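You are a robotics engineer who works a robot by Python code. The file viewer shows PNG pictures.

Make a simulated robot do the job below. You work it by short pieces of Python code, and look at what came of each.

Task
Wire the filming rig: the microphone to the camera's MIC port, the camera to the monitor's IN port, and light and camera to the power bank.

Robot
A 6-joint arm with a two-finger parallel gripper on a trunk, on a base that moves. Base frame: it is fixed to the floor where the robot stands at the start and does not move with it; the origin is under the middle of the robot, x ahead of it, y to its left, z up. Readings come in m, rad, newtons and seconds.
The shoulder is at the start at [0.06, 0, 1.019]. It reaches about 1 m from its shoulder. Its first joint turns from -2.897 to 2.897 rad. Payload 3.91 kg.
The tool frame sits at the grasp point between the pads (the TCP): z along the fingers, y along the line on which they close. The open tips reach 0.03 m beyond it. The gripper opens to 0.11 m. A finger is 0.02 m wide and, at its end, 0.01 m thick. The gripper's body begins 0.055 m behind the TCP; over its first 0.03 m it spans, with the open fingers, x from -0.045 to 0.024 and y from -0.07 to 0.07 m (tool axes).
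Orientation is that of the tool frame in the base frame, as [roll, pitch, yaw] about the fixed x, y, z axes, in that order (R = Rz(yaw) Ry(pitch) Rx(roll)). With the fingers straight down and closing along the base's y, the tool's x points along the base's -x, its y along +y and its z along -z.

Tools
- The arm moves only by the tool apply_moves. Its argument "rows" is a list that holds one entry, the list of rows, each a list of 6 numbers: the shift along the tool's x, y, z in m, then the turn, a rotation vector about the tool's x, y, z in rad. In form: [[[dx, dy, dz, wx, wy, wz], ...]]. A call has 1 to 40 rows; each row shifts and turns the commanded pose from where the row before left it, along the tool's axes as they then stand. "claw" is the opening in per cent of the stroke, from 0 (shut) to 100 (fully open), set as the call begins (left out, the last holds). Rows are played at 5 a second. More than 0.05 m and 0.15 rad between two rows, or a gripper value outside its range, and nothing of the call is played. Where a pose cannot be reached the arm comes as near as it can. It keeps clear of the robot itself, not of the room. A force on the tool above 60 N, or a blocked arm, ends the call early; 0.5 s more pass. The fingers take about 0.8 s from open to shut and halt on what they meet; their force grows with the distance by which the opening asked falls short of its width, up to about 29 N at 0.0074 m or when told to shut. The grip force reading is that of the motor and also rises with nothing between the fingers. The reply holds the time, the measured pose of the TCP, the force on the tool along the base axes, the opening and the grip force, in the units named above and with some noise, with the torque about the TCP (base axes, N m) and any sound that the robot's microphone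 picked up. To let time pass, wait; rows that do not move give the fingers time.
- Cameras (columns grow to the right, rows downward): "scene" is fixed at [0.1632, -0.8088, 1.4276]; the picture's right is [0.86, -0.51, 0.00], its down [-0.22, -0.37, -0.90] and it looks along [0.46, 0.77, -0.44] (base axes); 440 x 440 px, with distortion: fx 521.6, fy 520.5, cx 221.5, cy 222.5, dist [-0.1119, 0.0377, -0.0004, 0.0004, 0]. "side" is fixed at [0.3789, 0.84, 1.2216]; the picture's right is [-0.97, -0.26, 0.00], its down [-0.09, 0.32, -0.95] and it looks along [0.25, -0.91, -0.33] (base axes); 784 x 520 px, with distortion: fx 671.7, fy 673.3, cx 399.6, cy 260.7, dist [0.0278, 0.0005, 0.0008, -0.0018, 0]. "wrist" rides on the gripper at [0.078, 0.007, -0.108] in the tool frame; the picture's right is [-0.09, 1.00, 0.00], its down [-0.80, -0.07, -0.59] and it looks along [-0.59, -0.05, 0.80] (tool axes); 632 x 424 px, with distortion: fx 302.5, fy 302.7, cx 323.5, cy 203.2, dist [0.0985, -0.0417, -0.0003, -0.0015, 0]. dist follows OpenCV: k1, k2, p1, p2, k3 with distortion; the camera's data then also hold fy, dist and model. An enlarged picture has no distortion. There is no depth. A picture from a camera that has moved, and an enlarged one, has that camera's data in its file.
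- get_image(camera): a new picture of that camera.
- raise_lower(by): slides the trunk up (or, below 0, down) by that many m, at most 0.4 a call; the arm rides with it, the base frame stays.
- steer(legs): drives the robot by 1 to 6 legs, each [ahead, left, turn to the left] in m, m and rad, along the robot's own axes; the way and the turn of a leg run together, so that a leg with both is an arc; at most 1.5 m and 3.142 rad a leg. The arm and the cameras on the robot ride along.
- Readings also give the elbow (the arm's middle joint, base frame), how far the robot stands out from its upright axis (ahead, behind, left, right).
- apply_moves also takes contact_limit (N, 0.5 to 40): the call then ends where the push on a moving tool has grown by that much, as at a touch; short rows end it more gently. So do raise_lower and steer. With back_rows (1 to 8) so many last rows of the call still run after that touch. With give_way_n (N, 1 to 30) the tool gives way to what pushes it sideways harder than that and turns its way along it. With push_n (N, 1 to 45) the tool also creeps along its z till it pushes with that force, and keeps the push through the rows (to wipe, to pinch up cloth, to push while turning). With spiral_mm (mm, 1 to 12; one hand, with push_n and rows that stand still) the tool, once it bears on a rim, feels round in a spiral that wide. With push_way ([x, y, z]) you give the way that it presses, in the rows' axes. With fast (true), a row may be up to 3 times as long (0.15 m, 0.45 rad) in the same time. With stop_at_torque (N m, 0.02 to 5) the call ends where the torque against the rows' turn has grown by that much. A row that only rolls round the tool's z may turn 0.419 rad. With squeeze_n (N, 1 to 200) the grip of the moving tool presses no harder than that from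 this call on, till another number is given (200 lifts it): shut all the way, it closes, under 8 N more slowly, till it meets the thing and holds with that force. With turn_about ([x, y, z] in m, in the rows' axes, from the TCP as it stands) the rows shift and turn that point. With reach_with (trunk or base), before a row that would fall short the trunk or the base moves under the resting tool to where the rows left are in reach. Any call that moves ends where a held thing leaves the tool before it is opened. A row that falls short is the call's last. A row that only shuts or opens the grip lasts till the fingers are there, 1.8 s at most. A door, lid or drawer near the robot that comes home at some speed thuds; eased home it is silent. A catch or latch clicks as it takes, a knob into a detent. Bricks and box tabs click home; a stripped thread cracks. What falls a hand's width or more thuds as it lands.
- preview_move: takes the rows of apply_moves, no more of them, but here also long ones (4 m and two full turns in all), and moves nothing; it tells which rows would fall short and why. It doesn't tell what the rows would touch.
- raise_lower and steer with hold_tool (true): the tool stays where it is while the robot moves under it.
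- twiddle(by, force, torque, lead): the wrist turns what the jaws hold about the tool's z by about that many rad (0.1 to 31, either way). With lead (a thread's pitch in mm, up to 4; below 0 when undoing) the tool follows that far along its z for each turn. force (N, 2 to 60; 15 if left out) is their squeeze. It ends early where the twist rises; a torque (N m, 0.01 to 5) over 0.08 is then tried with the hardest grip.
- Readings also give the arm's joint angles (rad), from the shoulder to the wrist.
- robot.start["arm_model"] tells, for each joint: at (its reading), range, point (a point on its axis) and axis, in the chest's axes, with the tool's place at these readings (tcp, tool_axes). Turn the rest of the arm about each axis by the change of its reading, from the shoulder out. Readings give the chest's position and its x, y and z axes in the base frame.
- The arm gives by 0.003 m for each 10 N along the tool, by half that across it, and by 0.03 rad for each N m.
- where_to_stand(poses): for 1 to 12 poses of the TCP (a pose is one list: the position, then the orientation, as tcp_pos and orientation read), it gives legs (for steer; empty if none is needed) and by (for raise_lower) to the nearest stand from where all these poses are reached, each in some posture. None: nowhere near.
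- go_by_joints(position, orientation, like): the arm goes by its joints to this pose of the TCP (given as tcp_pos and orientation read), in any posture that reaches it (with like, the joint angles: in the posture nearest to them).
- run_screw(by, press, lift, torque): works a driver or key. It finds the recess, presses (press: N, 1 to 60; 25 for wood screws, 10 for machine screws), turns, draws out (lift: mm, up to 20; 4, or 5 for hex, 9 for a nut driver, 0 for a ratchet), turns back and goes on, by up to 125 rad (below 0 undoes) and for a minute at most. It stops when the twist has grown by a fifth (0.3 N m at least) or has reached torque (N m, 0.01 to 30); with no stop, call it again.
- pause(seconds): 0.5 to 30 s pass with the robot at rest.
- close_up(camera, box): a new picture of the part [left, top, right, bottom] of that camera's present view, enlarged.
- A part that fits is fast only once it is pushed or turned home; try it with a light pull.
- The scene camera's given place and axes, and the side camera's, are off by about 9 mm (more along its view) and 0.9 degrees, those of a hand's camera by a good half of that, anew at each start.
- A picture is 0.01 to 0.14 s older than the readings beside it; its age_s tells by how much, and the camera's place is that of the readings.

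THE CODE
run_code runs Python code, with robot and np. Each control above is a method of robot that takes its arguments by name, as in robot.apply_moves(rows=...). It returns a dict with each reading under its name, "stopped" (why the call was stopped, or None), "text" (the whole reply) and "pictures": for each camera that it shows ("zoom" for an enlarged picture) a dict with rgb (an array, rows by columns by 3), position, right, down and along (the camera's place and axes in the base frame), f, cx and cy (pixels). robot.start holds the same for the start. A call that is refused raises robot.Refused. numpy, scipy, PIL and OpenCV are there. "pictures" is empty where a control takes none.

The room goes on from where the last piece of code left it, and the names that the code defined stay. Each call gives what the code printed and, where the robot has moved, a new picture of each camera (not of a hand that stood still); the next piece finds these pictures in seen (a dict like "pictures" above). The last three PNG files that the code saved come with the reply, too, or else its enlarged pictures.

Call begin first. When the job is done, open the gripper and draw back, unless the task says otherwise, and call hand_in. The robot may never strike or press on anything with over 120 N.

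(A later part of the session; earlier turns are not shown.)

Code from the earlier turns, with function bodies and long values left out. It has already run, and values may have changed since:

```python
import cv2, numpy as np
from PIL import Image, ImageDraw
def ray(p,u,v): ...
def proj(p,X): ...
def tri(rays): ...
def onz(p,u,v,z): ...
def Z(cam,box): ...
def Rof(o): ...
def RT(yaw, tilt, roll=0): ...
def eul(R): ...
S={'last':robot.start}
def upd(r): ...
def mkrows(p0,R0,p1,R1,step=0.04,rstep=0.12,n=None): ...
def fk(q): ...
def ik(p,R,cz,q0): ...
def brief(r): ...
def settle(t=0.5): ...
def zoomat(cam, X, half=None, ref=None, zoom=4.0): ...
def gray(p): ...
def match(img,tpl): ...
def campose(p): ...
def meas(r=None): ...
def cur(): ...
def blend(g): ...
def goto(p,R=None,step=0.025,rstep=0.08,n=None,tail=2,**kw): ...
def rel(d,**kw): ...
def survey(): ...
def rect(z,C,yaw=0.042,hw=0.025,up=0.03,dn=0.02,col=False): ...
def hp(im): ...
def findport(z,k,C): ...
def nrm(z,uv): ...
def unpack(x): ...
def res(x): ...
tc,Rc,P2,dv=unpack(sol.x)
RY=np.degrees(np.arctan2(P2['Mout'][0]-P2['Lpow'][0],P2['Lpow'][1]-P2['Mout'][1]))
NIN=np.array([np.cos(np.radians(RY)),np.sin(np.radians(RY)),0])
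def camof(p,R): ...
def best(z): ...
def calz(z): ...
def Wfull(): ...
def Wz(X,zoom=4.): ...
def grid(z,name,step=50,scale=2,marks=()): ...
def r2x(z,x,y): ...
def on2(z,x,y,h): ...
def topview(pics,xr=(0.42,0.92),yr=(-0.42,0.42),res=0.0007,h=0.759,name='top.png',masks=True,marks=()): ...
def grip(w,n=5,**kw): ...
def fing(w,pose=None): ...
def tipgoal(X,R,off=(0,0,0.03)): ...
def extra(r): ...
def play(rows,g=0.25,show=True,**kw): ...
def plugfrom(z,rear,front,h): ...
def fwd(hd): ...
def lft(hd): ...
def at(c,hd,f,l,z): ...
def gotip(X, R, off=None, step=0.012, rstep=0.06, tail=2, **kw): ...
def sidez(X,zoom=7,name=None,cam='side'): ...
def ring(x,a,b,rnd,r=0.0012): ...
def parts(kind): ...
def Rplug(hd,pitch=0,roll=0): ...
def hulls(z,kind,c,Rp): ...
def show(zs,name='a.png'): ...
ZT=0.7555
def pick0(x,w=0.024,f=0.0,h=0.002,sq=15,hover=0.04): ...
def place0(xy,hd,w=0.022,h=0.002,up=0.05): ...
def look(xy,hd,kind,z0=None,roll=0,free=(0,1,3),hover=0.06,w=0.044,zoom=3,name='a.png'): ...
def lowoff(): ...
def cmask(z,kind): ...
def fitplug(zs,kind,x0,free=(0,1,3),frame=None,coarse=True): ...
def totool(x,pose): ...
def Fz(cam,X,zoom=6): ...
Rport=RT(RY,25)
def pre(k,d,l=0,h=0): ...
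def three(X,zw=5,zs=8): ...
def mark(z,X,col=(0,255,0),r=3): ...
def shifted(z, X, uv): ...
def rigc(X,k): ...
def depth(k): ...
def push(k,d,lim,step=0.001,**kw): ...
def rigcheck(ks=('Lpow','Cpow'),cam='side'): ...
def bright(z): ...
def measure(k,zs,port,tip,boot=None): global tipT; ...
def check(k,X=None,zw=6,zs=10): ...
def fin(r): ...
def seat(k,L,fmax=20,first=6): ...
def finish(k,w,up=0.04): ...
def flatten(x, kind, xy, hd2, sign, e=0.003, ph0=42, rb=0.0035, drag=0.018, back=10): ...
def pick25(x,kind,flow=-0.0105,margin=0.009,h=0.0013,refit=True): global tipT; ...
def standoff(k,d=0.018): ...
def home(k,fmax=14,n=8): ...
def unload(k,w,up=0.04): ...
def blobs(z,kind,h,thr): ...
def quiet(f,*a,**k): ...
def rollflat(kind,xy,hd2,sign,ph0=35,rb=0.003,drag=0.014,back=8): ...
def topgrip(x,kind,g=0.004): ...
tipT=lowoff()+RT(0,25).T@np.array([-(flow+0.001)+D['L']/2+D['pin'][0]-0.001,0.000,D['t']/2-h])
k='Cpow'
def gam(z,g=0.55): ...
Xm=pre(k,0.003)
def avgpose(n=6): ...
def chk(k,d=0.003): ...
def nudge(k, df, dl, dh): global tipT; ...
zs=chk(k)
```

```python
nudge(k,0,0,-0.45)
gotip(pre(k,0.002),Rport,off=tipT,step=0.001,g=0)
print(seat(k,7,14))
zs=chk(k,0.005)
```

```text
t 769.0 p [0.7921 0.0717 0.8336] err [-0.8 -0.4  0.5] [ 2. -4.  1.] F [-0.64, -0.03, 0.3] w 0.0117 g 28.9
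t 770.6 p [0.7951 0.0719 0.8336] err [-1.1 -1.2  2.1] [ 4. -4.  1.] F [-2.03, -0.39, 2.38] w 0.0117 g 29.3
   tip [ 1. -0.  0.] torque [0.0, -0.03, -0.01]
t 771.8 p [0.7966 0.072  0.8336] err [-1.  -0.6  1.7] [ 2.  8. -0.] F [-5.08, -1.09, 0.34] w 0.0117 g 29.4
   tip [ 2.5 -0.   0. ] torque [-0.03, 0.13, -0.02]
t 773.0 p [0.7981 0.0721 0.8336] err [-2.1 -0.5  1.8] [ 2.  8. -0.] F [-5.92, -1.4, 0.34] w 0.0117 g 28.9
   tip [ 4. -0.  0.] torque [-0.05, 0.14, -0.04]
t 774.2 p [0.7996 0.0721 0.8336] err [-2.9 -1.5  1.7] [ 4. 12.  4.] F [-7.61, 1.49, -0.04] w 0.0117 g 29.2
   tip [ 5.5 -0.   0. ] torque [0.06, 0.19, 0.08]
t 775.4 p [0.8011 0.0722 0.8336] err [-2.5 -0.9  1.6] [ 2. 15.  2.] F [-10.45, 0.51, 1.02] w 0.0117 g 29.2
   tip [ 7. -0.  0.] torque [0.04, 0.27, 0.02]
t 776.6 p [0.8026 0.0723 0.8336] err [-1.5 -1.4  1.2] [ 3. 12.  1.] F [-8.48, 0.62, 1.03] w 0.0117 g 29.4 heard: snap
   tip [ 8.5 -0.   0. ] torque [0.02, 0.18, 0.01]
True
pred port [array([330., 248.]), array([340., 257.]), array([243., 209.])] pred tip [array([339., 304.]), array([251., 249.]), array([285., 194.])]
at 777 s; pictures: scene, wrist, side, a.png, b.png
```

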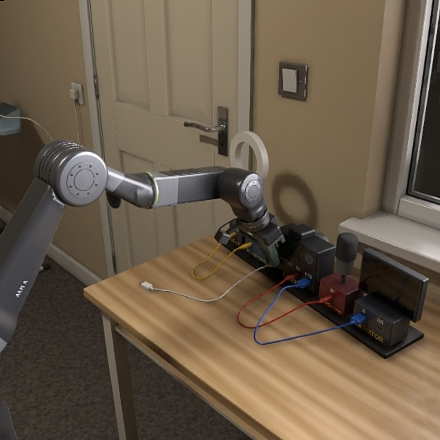

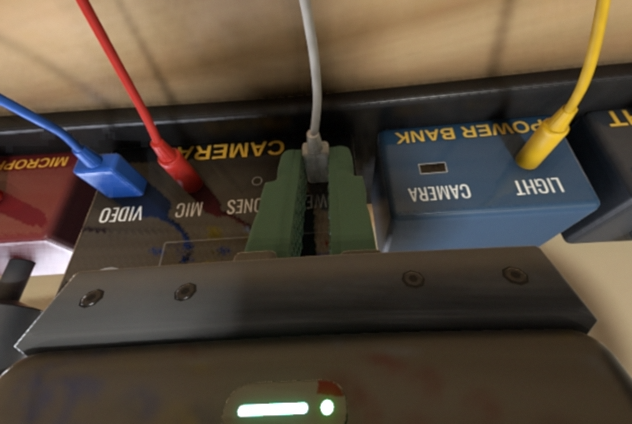

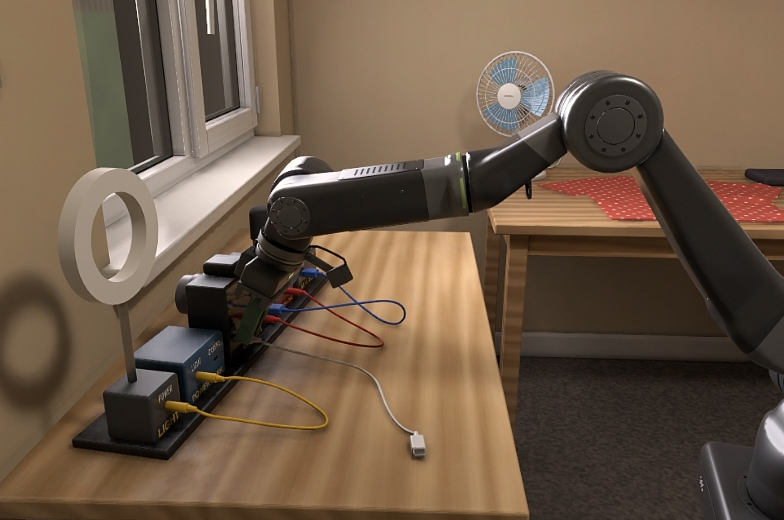

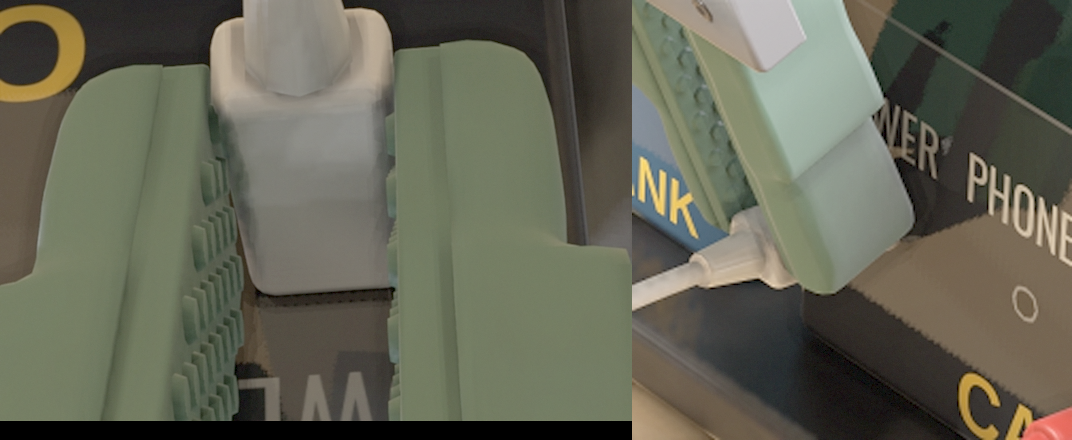

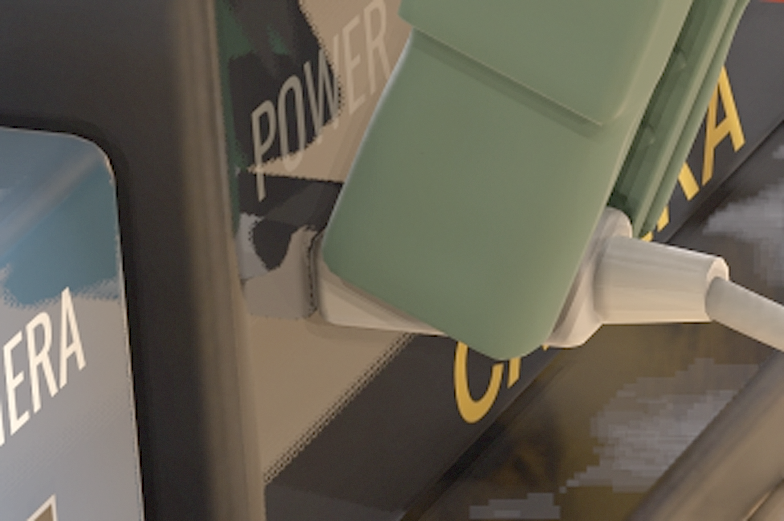

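```python
home(k,11.5,n=3)
unload(k,0.022)
rel(-NIN*0.06+np.array([0,0,0.03]),step=0.015,show=False)
zs=[Fz('side',pre(k,0.012),14),Fz('scene',pre(k,0.012),12)]
show([gam(z,0.7) for z in zs],'b.png')
x=look((0.548,0.198),85,'wA',roll=0,name=None)
c=x[:3]
show([S['z'],Fz('side',c,10)],'a.png')
```

```text
t 777.8 p [0.8036 0.0724 0.8336] err [-2.4 -1.3  1.3] [ 2. 15. -0.] F [-13.44, -0.34, 2.91] w 0.0117 g 29.0
   tip [ 9.5 -0.   0. ] torque [0.0, 0.34, -0.05]
t 779.0 p [0.8026 0.0723 0.8336] err [-1.7 -1.3  1. ] [1. 2. 0.] F [-3.83, -0.52, 2.45] w 0.0117 g 29.4
   tip [ 8.5 -0.   0. ] torque [0.01, 0.04, -0.05]
t 780.2 p [0.8016 0.0723 0.8336] err [-0.7 -1.3  0.9] [1. 2. 0.] F [-2.9, -0.54, 1.87] w 0.0117 g 29.1
   tip [ 7.5 -0.   0. ] torque [0.0, 0.02, -0.01]
t 781.4 p [0.8006 0.0722 0.8336] err [ 0.3 -1.2  0.9] [ 1. -1.  1.] F [-1.31, 0.63, 2.08] w 0.0117 g 29.0
   tip [ 6.5 -0.   0. ] torque [0.04, -0.06, 0.0]
t 782.6 p [0.7996 0.0721 0.8336] err [ 1.2 -1.   0.8] [ 1. -1.  0.] F [0.13, -1.08, 2.2] w 0.0117 g 28.7
   tip [ 5.5 -0.   0. ] torque [-0.05, -0.07, -0.04]
t 784.0 p [0.7996 0.0721 0.8336] err [ 1.9  0.4 -0.2] [ 1. -1.  0.] F [0.31, -0.62, 0.85] w 0.022 g 0.1
t 785.9 p [0.7825 0.0708 0.8701] err [-1.  -1.5  0.9] [ 1. -1.  0.] F [-0.27, -0.45, -0.44] w 0.022 g 0.1
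wA [  0.5342   0.1941   0.76   108.5592   0.       0.    ] score 0.92
at 791 s; pictures: scene, wrist, side, b.png, a.png
```

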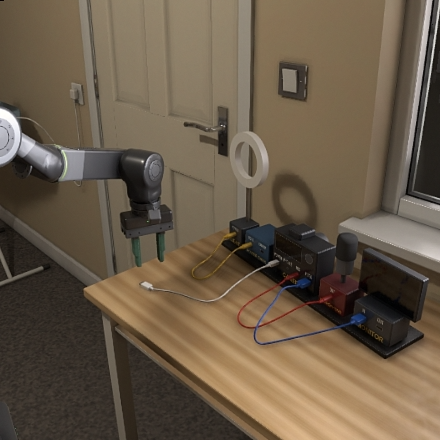

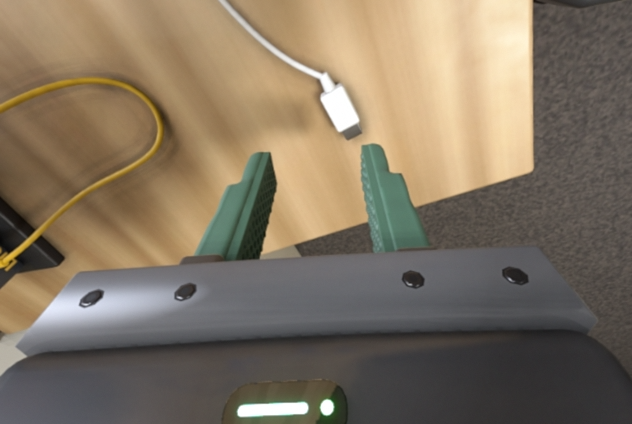

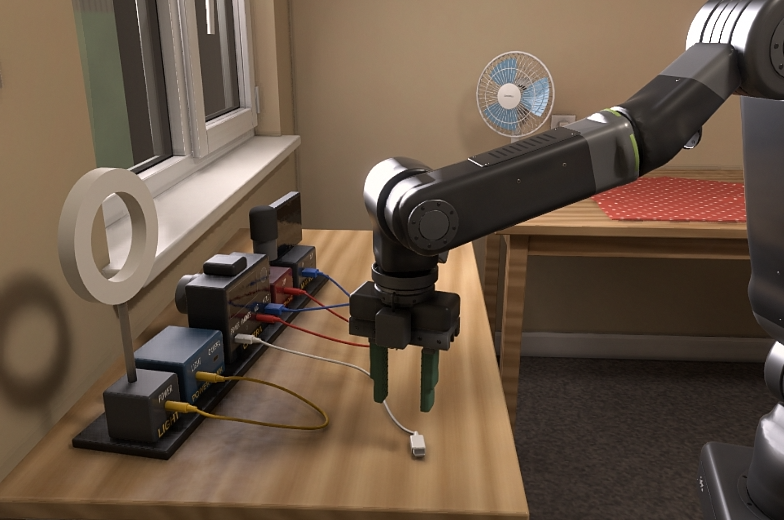

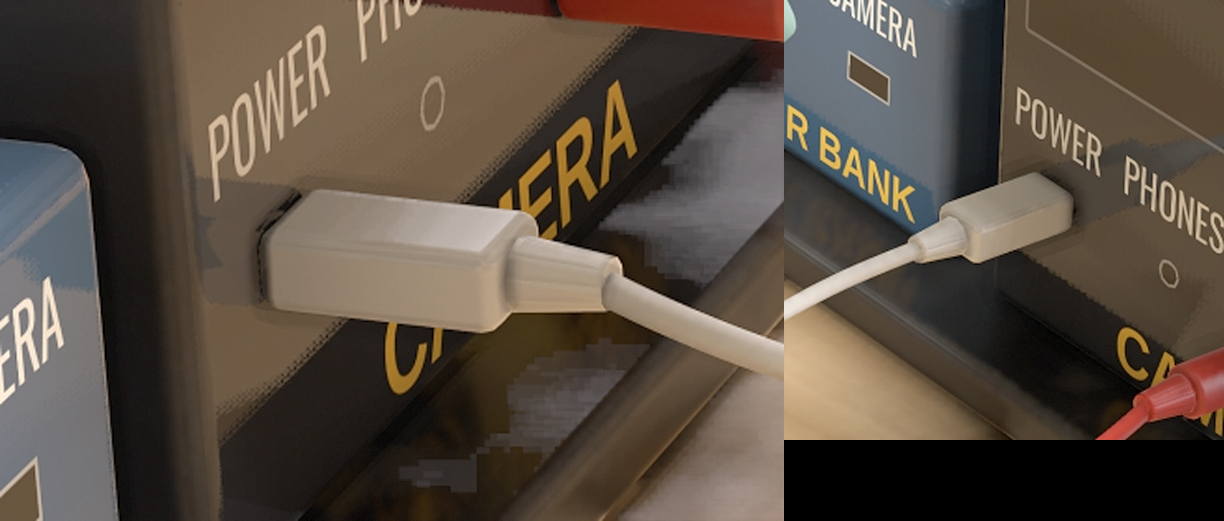

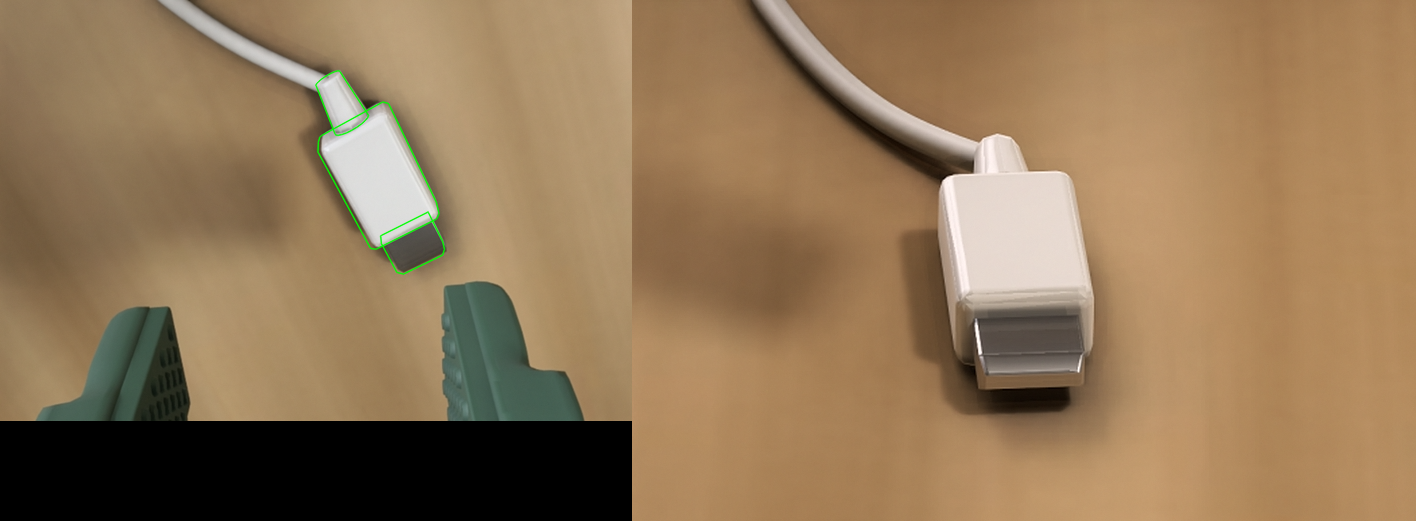

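```python
x=look(x[:2],x[3],'wA',roll=0,name='a.png')
p0,R0=cur();R1=RT(x[3],25);p1=at(x,x[3],-0.0105,0,ZT+0.0013)-R1@lowoff()
print(robot.preview_move(rows=[mkrows(p0,R0,p1,R1,0.04,0.14,None)])['text'][:600])
```

```text
wA [  0.5353   0.1944   0.76   109.2117   0.       0.    ] score 0.88
every row is in reach
at 792 s; pictures: scene, wrist, side, a.png
```

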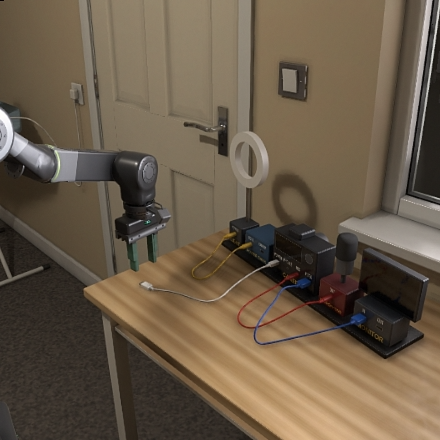

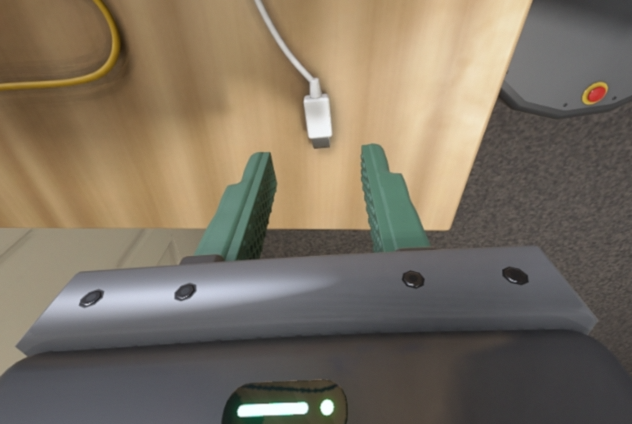

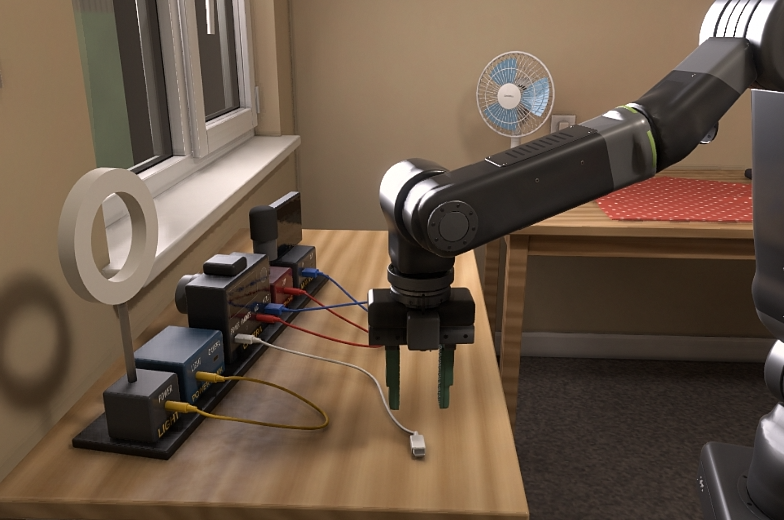

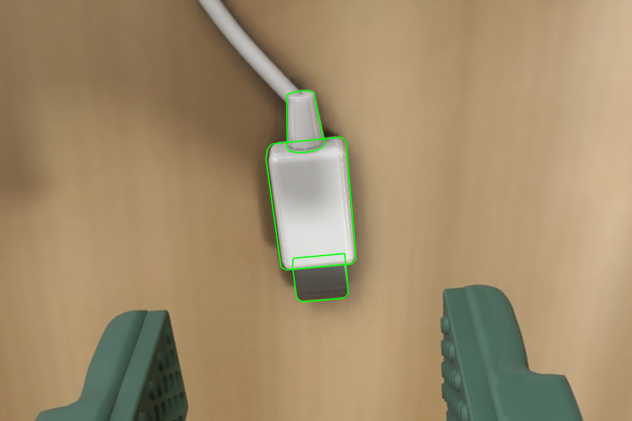

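```python
ok=pick25(x,'wA',flow=-0.0105,margin=0.010)
print(ok,tipT)
```

```text
t 796.2 p [0.5402 0.179  0.7924] err [-1.4 -1.2  0.3] [ 5.  1. -2.] F [-0.02, 0.01, -0.2] w 0.0271 g 0.1
t 798.0 p [0.5402 0.1789 0.7924] err [-0.6 -0.8  0.1] [ 1.  2. -4.] F [-0.03, -0.43, 0.41] w 0.015 g 28.8
t 799.3 p [0.5404 0.1791 0.8225] err [0.9 0.9 0.4] [ 1. -0. -5.] F [-0.01, 0.11, 0.44] w 0.015 g 28.3
True [-0.0208  0.001   0.0442]
at 799 s; pictures: scene, wrist, side, c.png
```

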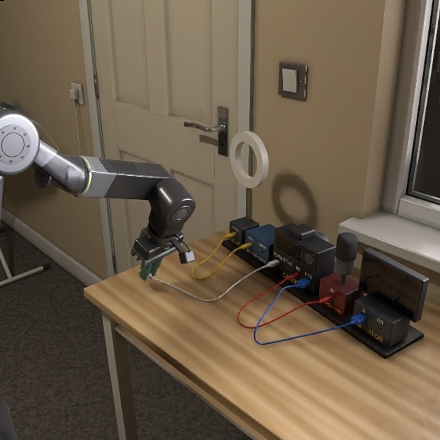

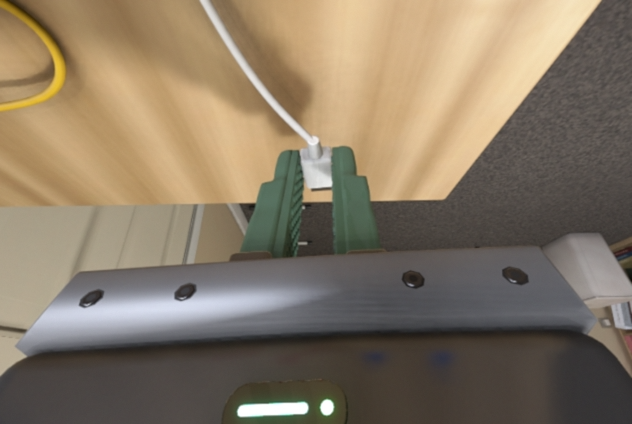

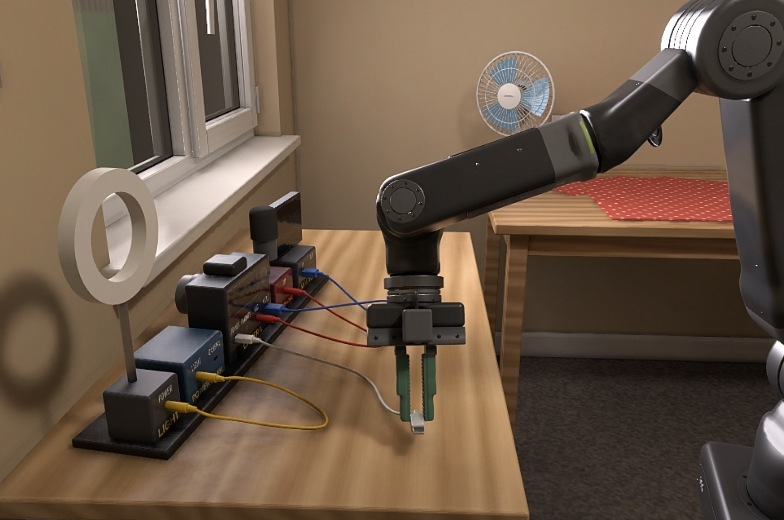

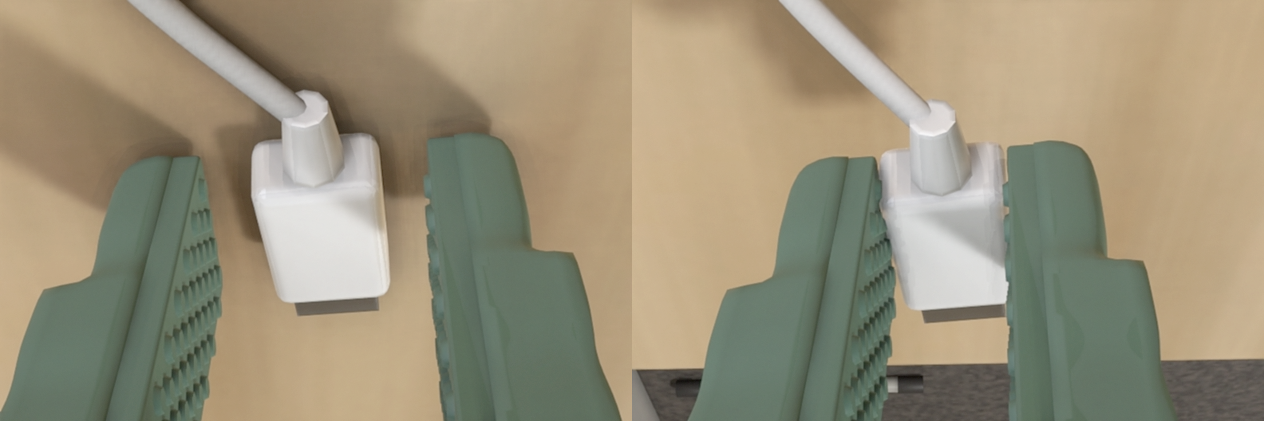

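```python
k='PBc'
gotip((0.625,0.185,0.805),RT(60,25),off=tipT,step=0.012,rstep=0.07)
gotip(pre(k,0.10),Rport,off=tipT,step=0.012,rstep=0.07)
```

```text
t 802.4 p [0.6072 0.1521 0.8361] err [ 0.2  0.3 -0.8] [-5. -1.  5.] F [-0.02, -0.09, -0.29] w 0.015 g 29.0
t 805.9 p [0.6858 0.1265 0.835 ] err [ 1.3 -1.1 -0.7] [-0. -7. -1.] F [0.1, 0.19, 0.0] w 0.015 g 29.2
at 806 s; pictures: scene, wrist, side
```

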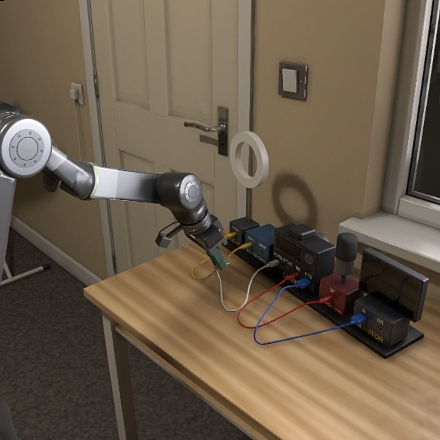

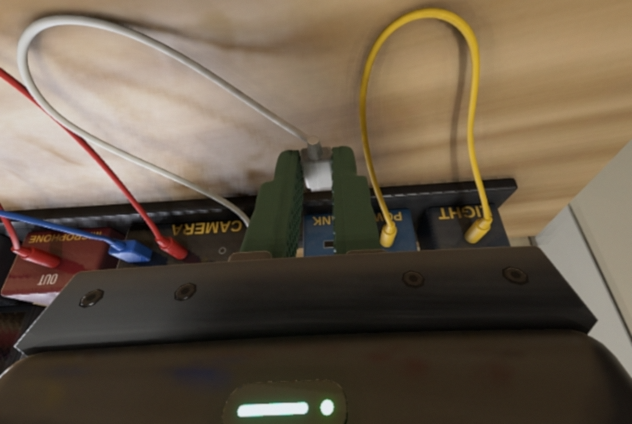

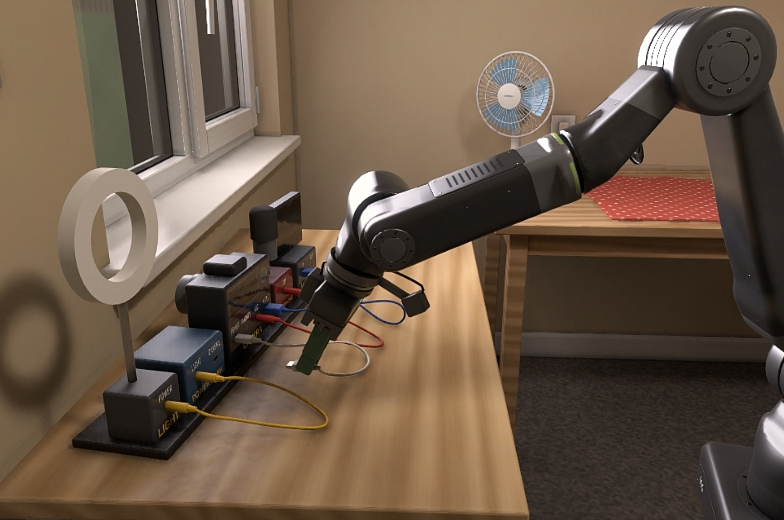

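```python
gotip(pre(k,0.016),Rport,off=tipT,step=0.006)
settle(0.5)
zs=chk(k,0.010)
```

```text
t 809.2 p [0.7693 0.1313 0.8351] err [-0.4 -0.2 -0. ] [-2. -1.  2.] F [-0.18, 0.14, -0.19] w 0.015 g 28.5
pred port [array([326., 265.]), array([285., 251.]), array([272., 200.])] pred tip [array([311., 174.]), array([464., 268.]), array([193., 226.])]
at 810 s; pictures: scene, wrist, side, a.png, b.png
```

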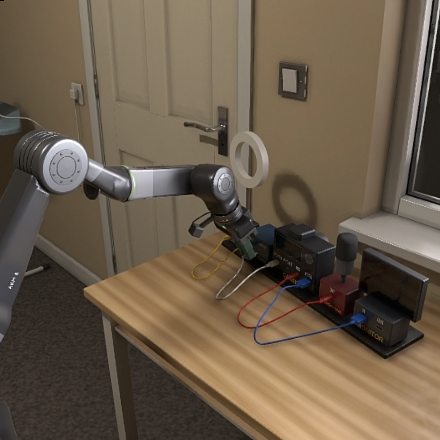

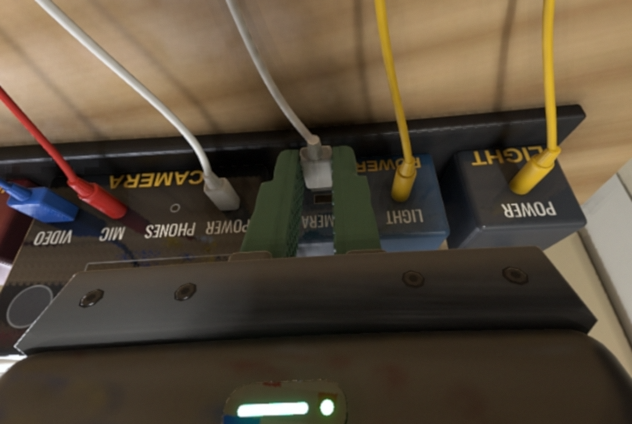

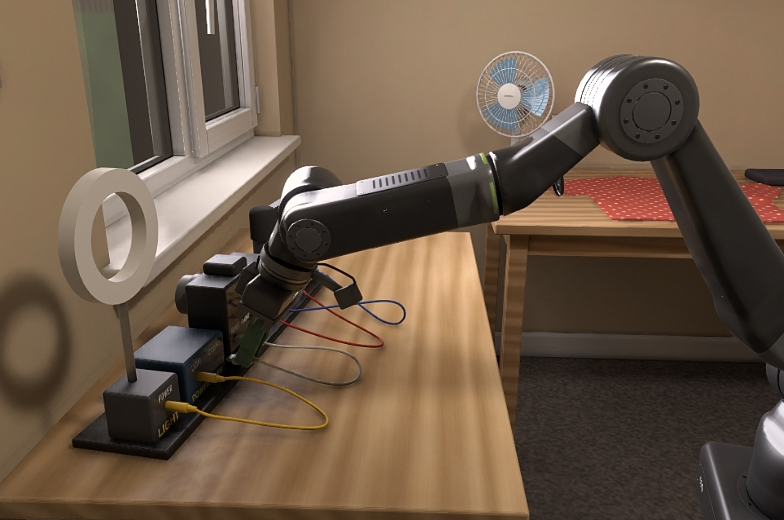

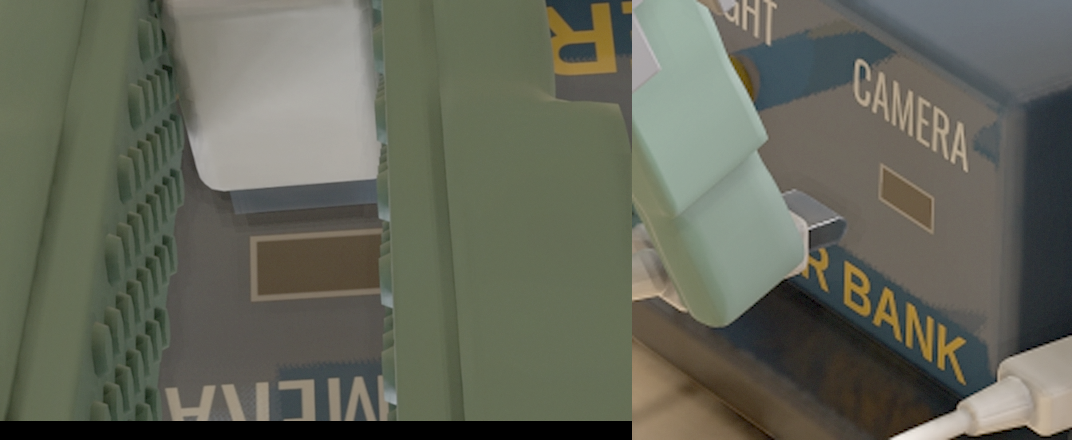

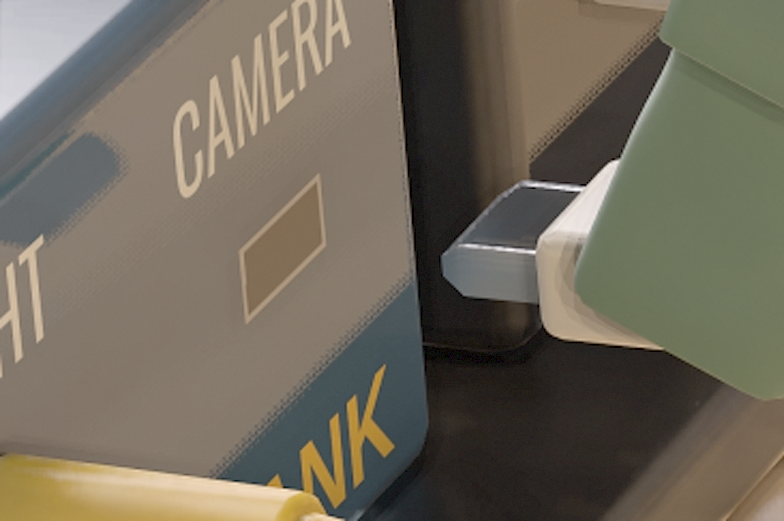

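```python
measure(k,zs,[(330,262),(283,249),(275,199)],[(312,204),(473,236),(192,213)])
gotip(pre(k,0.0035),Rport,off=tipT,step=0.003,g=0)
settle(0.5)
zs=chk(k)
```

```text
tip [-17.1451  -0.3356   3.0301] [0.0007, 0.0003, 0.0004]
tipT [-0.0211  0.0007  0.041 ]
t 811.2 p [0.7829 0.1324 0.8321] err [-1.7  1.3  0.9] [-2. -1.  2.] F [-0.46, 0.12, -0.62] w 0.015 g 29.6
pred port [array([308., 226.]), array([363., 260.]), array([233., 215.])] pred tip [array([305., 205.]), array([402., 263.]), array([216., 220.])]
at 812 s; pictures: scene, wrist, side, a.png, b.png
```

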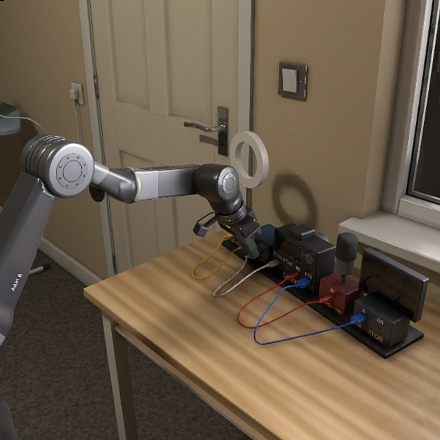

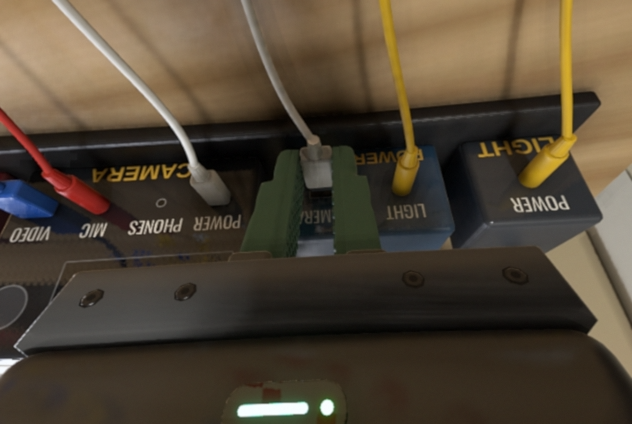

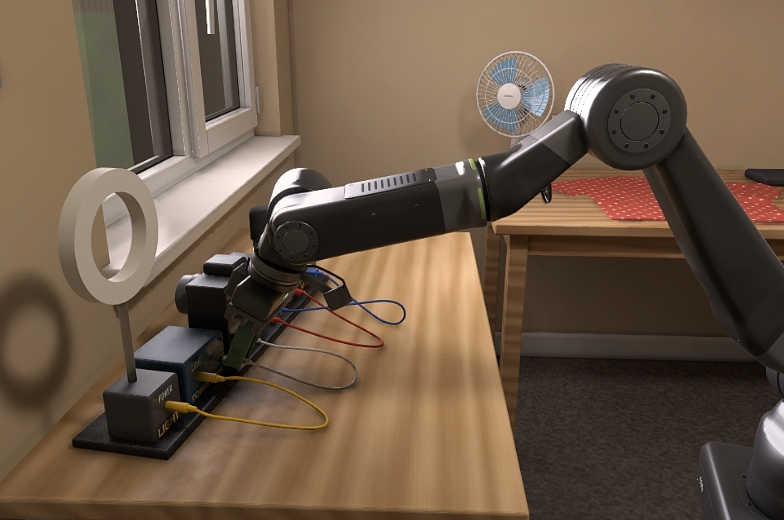

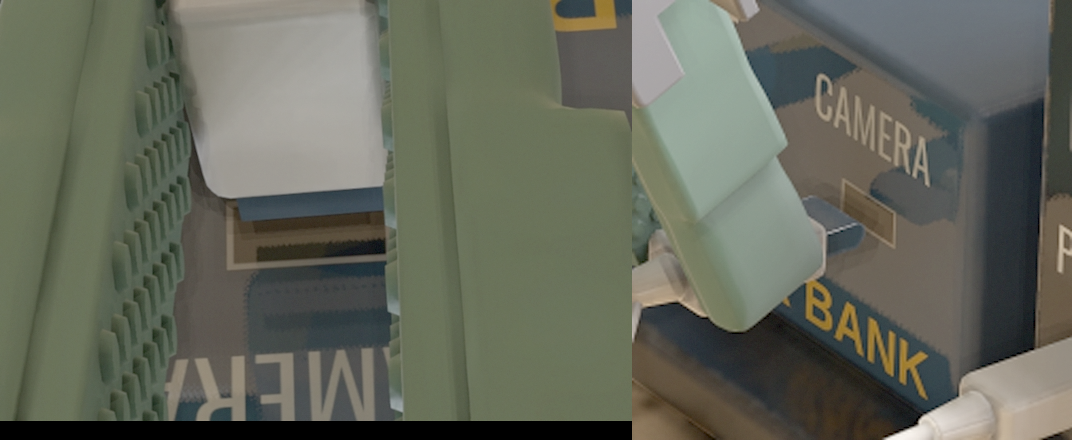

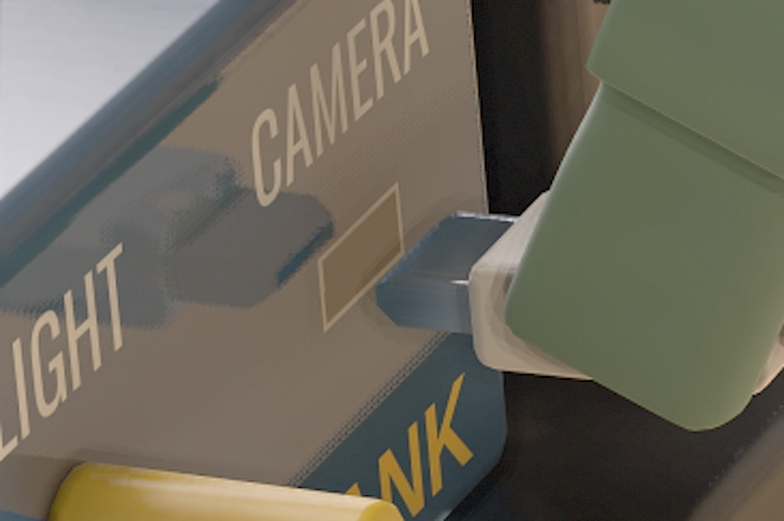

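```python
nudge(k,-0.7,0.8,0.15)
gotip(pre(k,0.002),Rport,off=tipT,step=0.001,g=0)
print(seat(k,9.5,14))
zs=chk(k,0.005)
```

```text
t 812.8 p [0.7851 0.1317 0.832 ] err [-1.7  0.2  0. ] [-2. -1.  2.] F [0.68, -0.05, 0.09] w 0.015 g 29.0
t 814.4 p [0.7881 0.1319 0.832 ] err [-1.4  0.8 -0.3] [-2. -3.  2.] F [-0.63, -0.53, 0.9] w 0.015 g 29.2
   tip [ 1. -0.  0.] torque [0.0, -0.08, 0.04]
t 816.0 p [0.7911 0.1321 0.832 ] err [-1.6  0.2  0.3] [-1.  0.  6.] F [-4.57, 1.72, 2.66] w 0.015 g 29.4
   tip [ 4. -0.  0.] torque [0.07, 0.02, 0.07]
t 817.2 p [0.7926 0.1322 0.832 ] err [-3.  -0.1  0.3] [-3.  1.  1.] F [-6.83, -0.63, 2.96] w 0.015 g 28.5
   tip [ 5.5 -0.   0. ] torque [0.0, 0.07, 0.0]
t 818.4 p [0.7941 0.1322 0.832 ] err [-4.   1.6  0.4] [-3.  2.  1.] F [-8.44, -1.05, 3.0] w 0.015 g 28.6
   tip [ 7. -0.  0.] torque [-0.01, 0.13, -0.03]
t 819.6 p [0.7956 0.1323 0.832 ] err [-4.5  1.1  1.1] [-3.  3.  3.] F [-10.57, -0.32, 3.98] w 0.015 g 29.1
   tip [ 8.5 -0.   0. ] torque [0.04, 0.14, -0.01]
t 820.8 p [0.7971 0.1324 0.832 ] err [-2.5  0.4  0.8] [-2.  2.  4.] F [-7.93, -0.09, 3.45] w 0.015 g 28.8 heard: snap
   tip [10. -0.  0.] torque [0.0, 0.07, 0.01]
True
pred port [array([316., 249.]), array([332., 251.]), array([241., 215.])] pred tip [array([326., 313.]), array([221., 241.]), array([289., 199.])]
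at 821 s; pictures: scene, wrist, side, a.png, b.png
```

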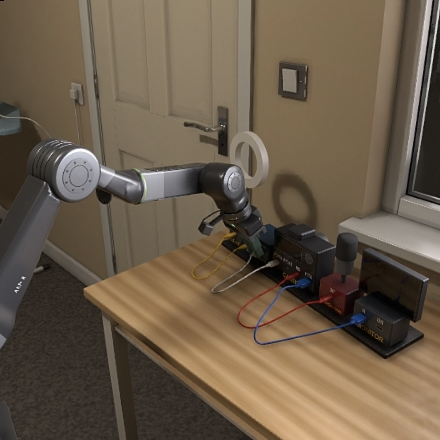

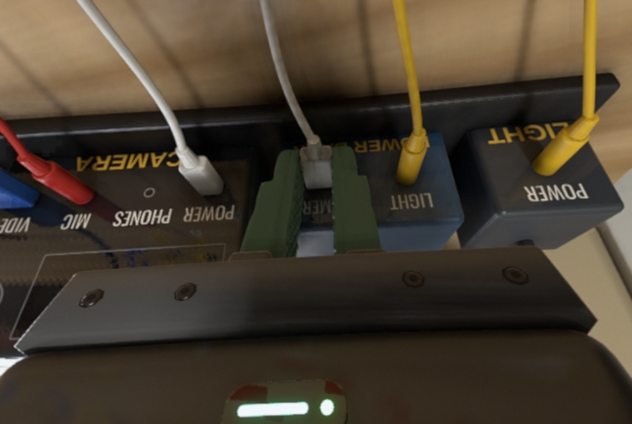

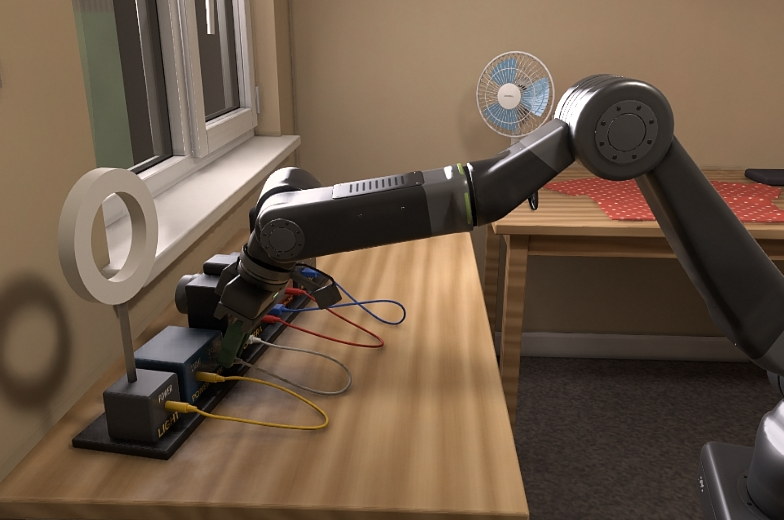

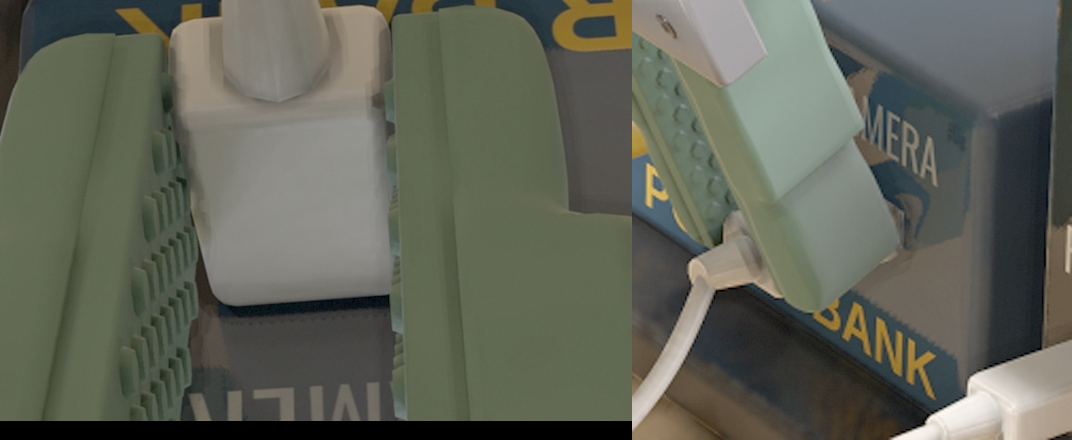

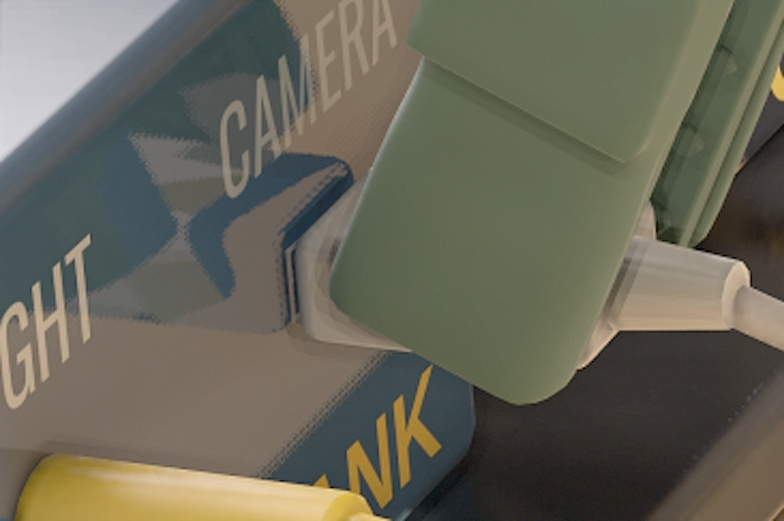

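```python
home(k,11.5,n=4)
unload(k,0.025)
rel(-NIN*0.08+np.array([0,0,0.06]),step=0.015,show=False)
settle(1)
ks=['Lpow','PBl','PBc','Cpow','Cmic','Cvid','Mic','Min']
def sheet(cam,zoom,name,size):
    ims=[]
    for q in ks:
        z=gam(Fz(cam,pre(q,0.010),zoom),0.7);im=z['rgb'];H,W=im.shape[:2]
        s=min(H,W);im=im[(H-s)//2:(H+s)//2,(W-s)//2:(W+s)//2]
        im=cv2.resize(np.ascontiguousarray(im),(size,size),interpolation=cv2.INTER_AREA)
        cv2.putText(im,q,(5,20),0,0.7,(0,255,0),2);ims.append(im)
    Image.fromarray(np.vstack([np.hstack(ims[:4]),np.hstack(ims[4:])])).save(name)
sheet('side',14,'a.png',380);sheet('scene',14,'b.png',380)
```

```text
t 822.0 p [0.7981 0.1325 0.832 ] err [-2.8  0.5  0. ] [-2.  2.  4.] F [-8.52, -0.84, 3.28] w 0.015 g 29.1
   tip [11. -0.  0.] torque [-0.02, 0.07, -0.02]
t 823.2 p [0.7991 0.1325 0.832 ] err [-3.7  0.5  0.1] [-4.  5.  1.] F [-9.53, -1.12, 3.16] w 0.015 g 29.0
   tip [12. -0.  0.] torque [-0.03, 0.14, -0.03]
t 824.4 p [0.8001 0.1326 0.832 ] err [-4.4  0.5  0.4] [-4. 14. -1.] F [-13.18, -1.85, 1.51] w 0.015 g 29.5
   tip [13. -0.  0.] torque [-0.04, 0.29, -0.03]
t 825.6 p [0.7991 0.1325 0.832 ] err [-3.4  0.6  0.4] [-4. 14. -1.] F [-12.97, -1.82, 1.46] w 0.015 g 29.0
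   tip [12. -0.  0.] torque [-0.05, 0.29, -0.05]
t 826.8 p [0.7981 0.1325 0.832 ] err [-2.5  0.6  0.3] [-4. 10. -1.] F [-10.2, -1.47, 1.66] w 0.015 g 28.7
   tip [11. -0.  0.] torque [0.0, 0.22, -0.03]
t 828.1 p [0.7971 0.1324 0.832 ] err [-1.6  0.7  0.2] [-4.  7. -1.] F [-7.18, -1.67, 1.62] w 0.015 g 28.5
   tip [10. -0.  0.] torque [-0.05, 0.1, 0.0]
t 829.3 p [0.7961 0.1323 0.832 ] err [-0.8  0.8  0. ] [-4.  1.  0.] F [-3.12, -0.85, 3.2] w 0.015 g 28.6
   tip [ 9. -0.  0.] torque [-0.05, -0.03, -0.01]
t 830.5 p [0.7951 0.1323 0.832 ] err [ 0.1  0.8 -0.2] [-3. -3. -2.] F [0.83, -0.41, 2.72] w 0.015 g 29.0
   tip [8. 0. 0.] torque [-0.02, -0.12, -0.04]
t 831.9 p [0.7951 0.1323 0.832 ] err [ 0.7  0.  -2.5] [-3. -1. -2.] F [0.37, -0.03, 0.68] w 0.0248 g 0.0
t 834.0 p [0.7782 0.1315 0.868 ] err [-0.3  0.6 -1. ] [-3. -1. -2.] F [-0.17, 0.04, 0.13] w 0.0248 g 0.2
at 837 s; pictures: scene, wrist, side, a.png, b.png
```

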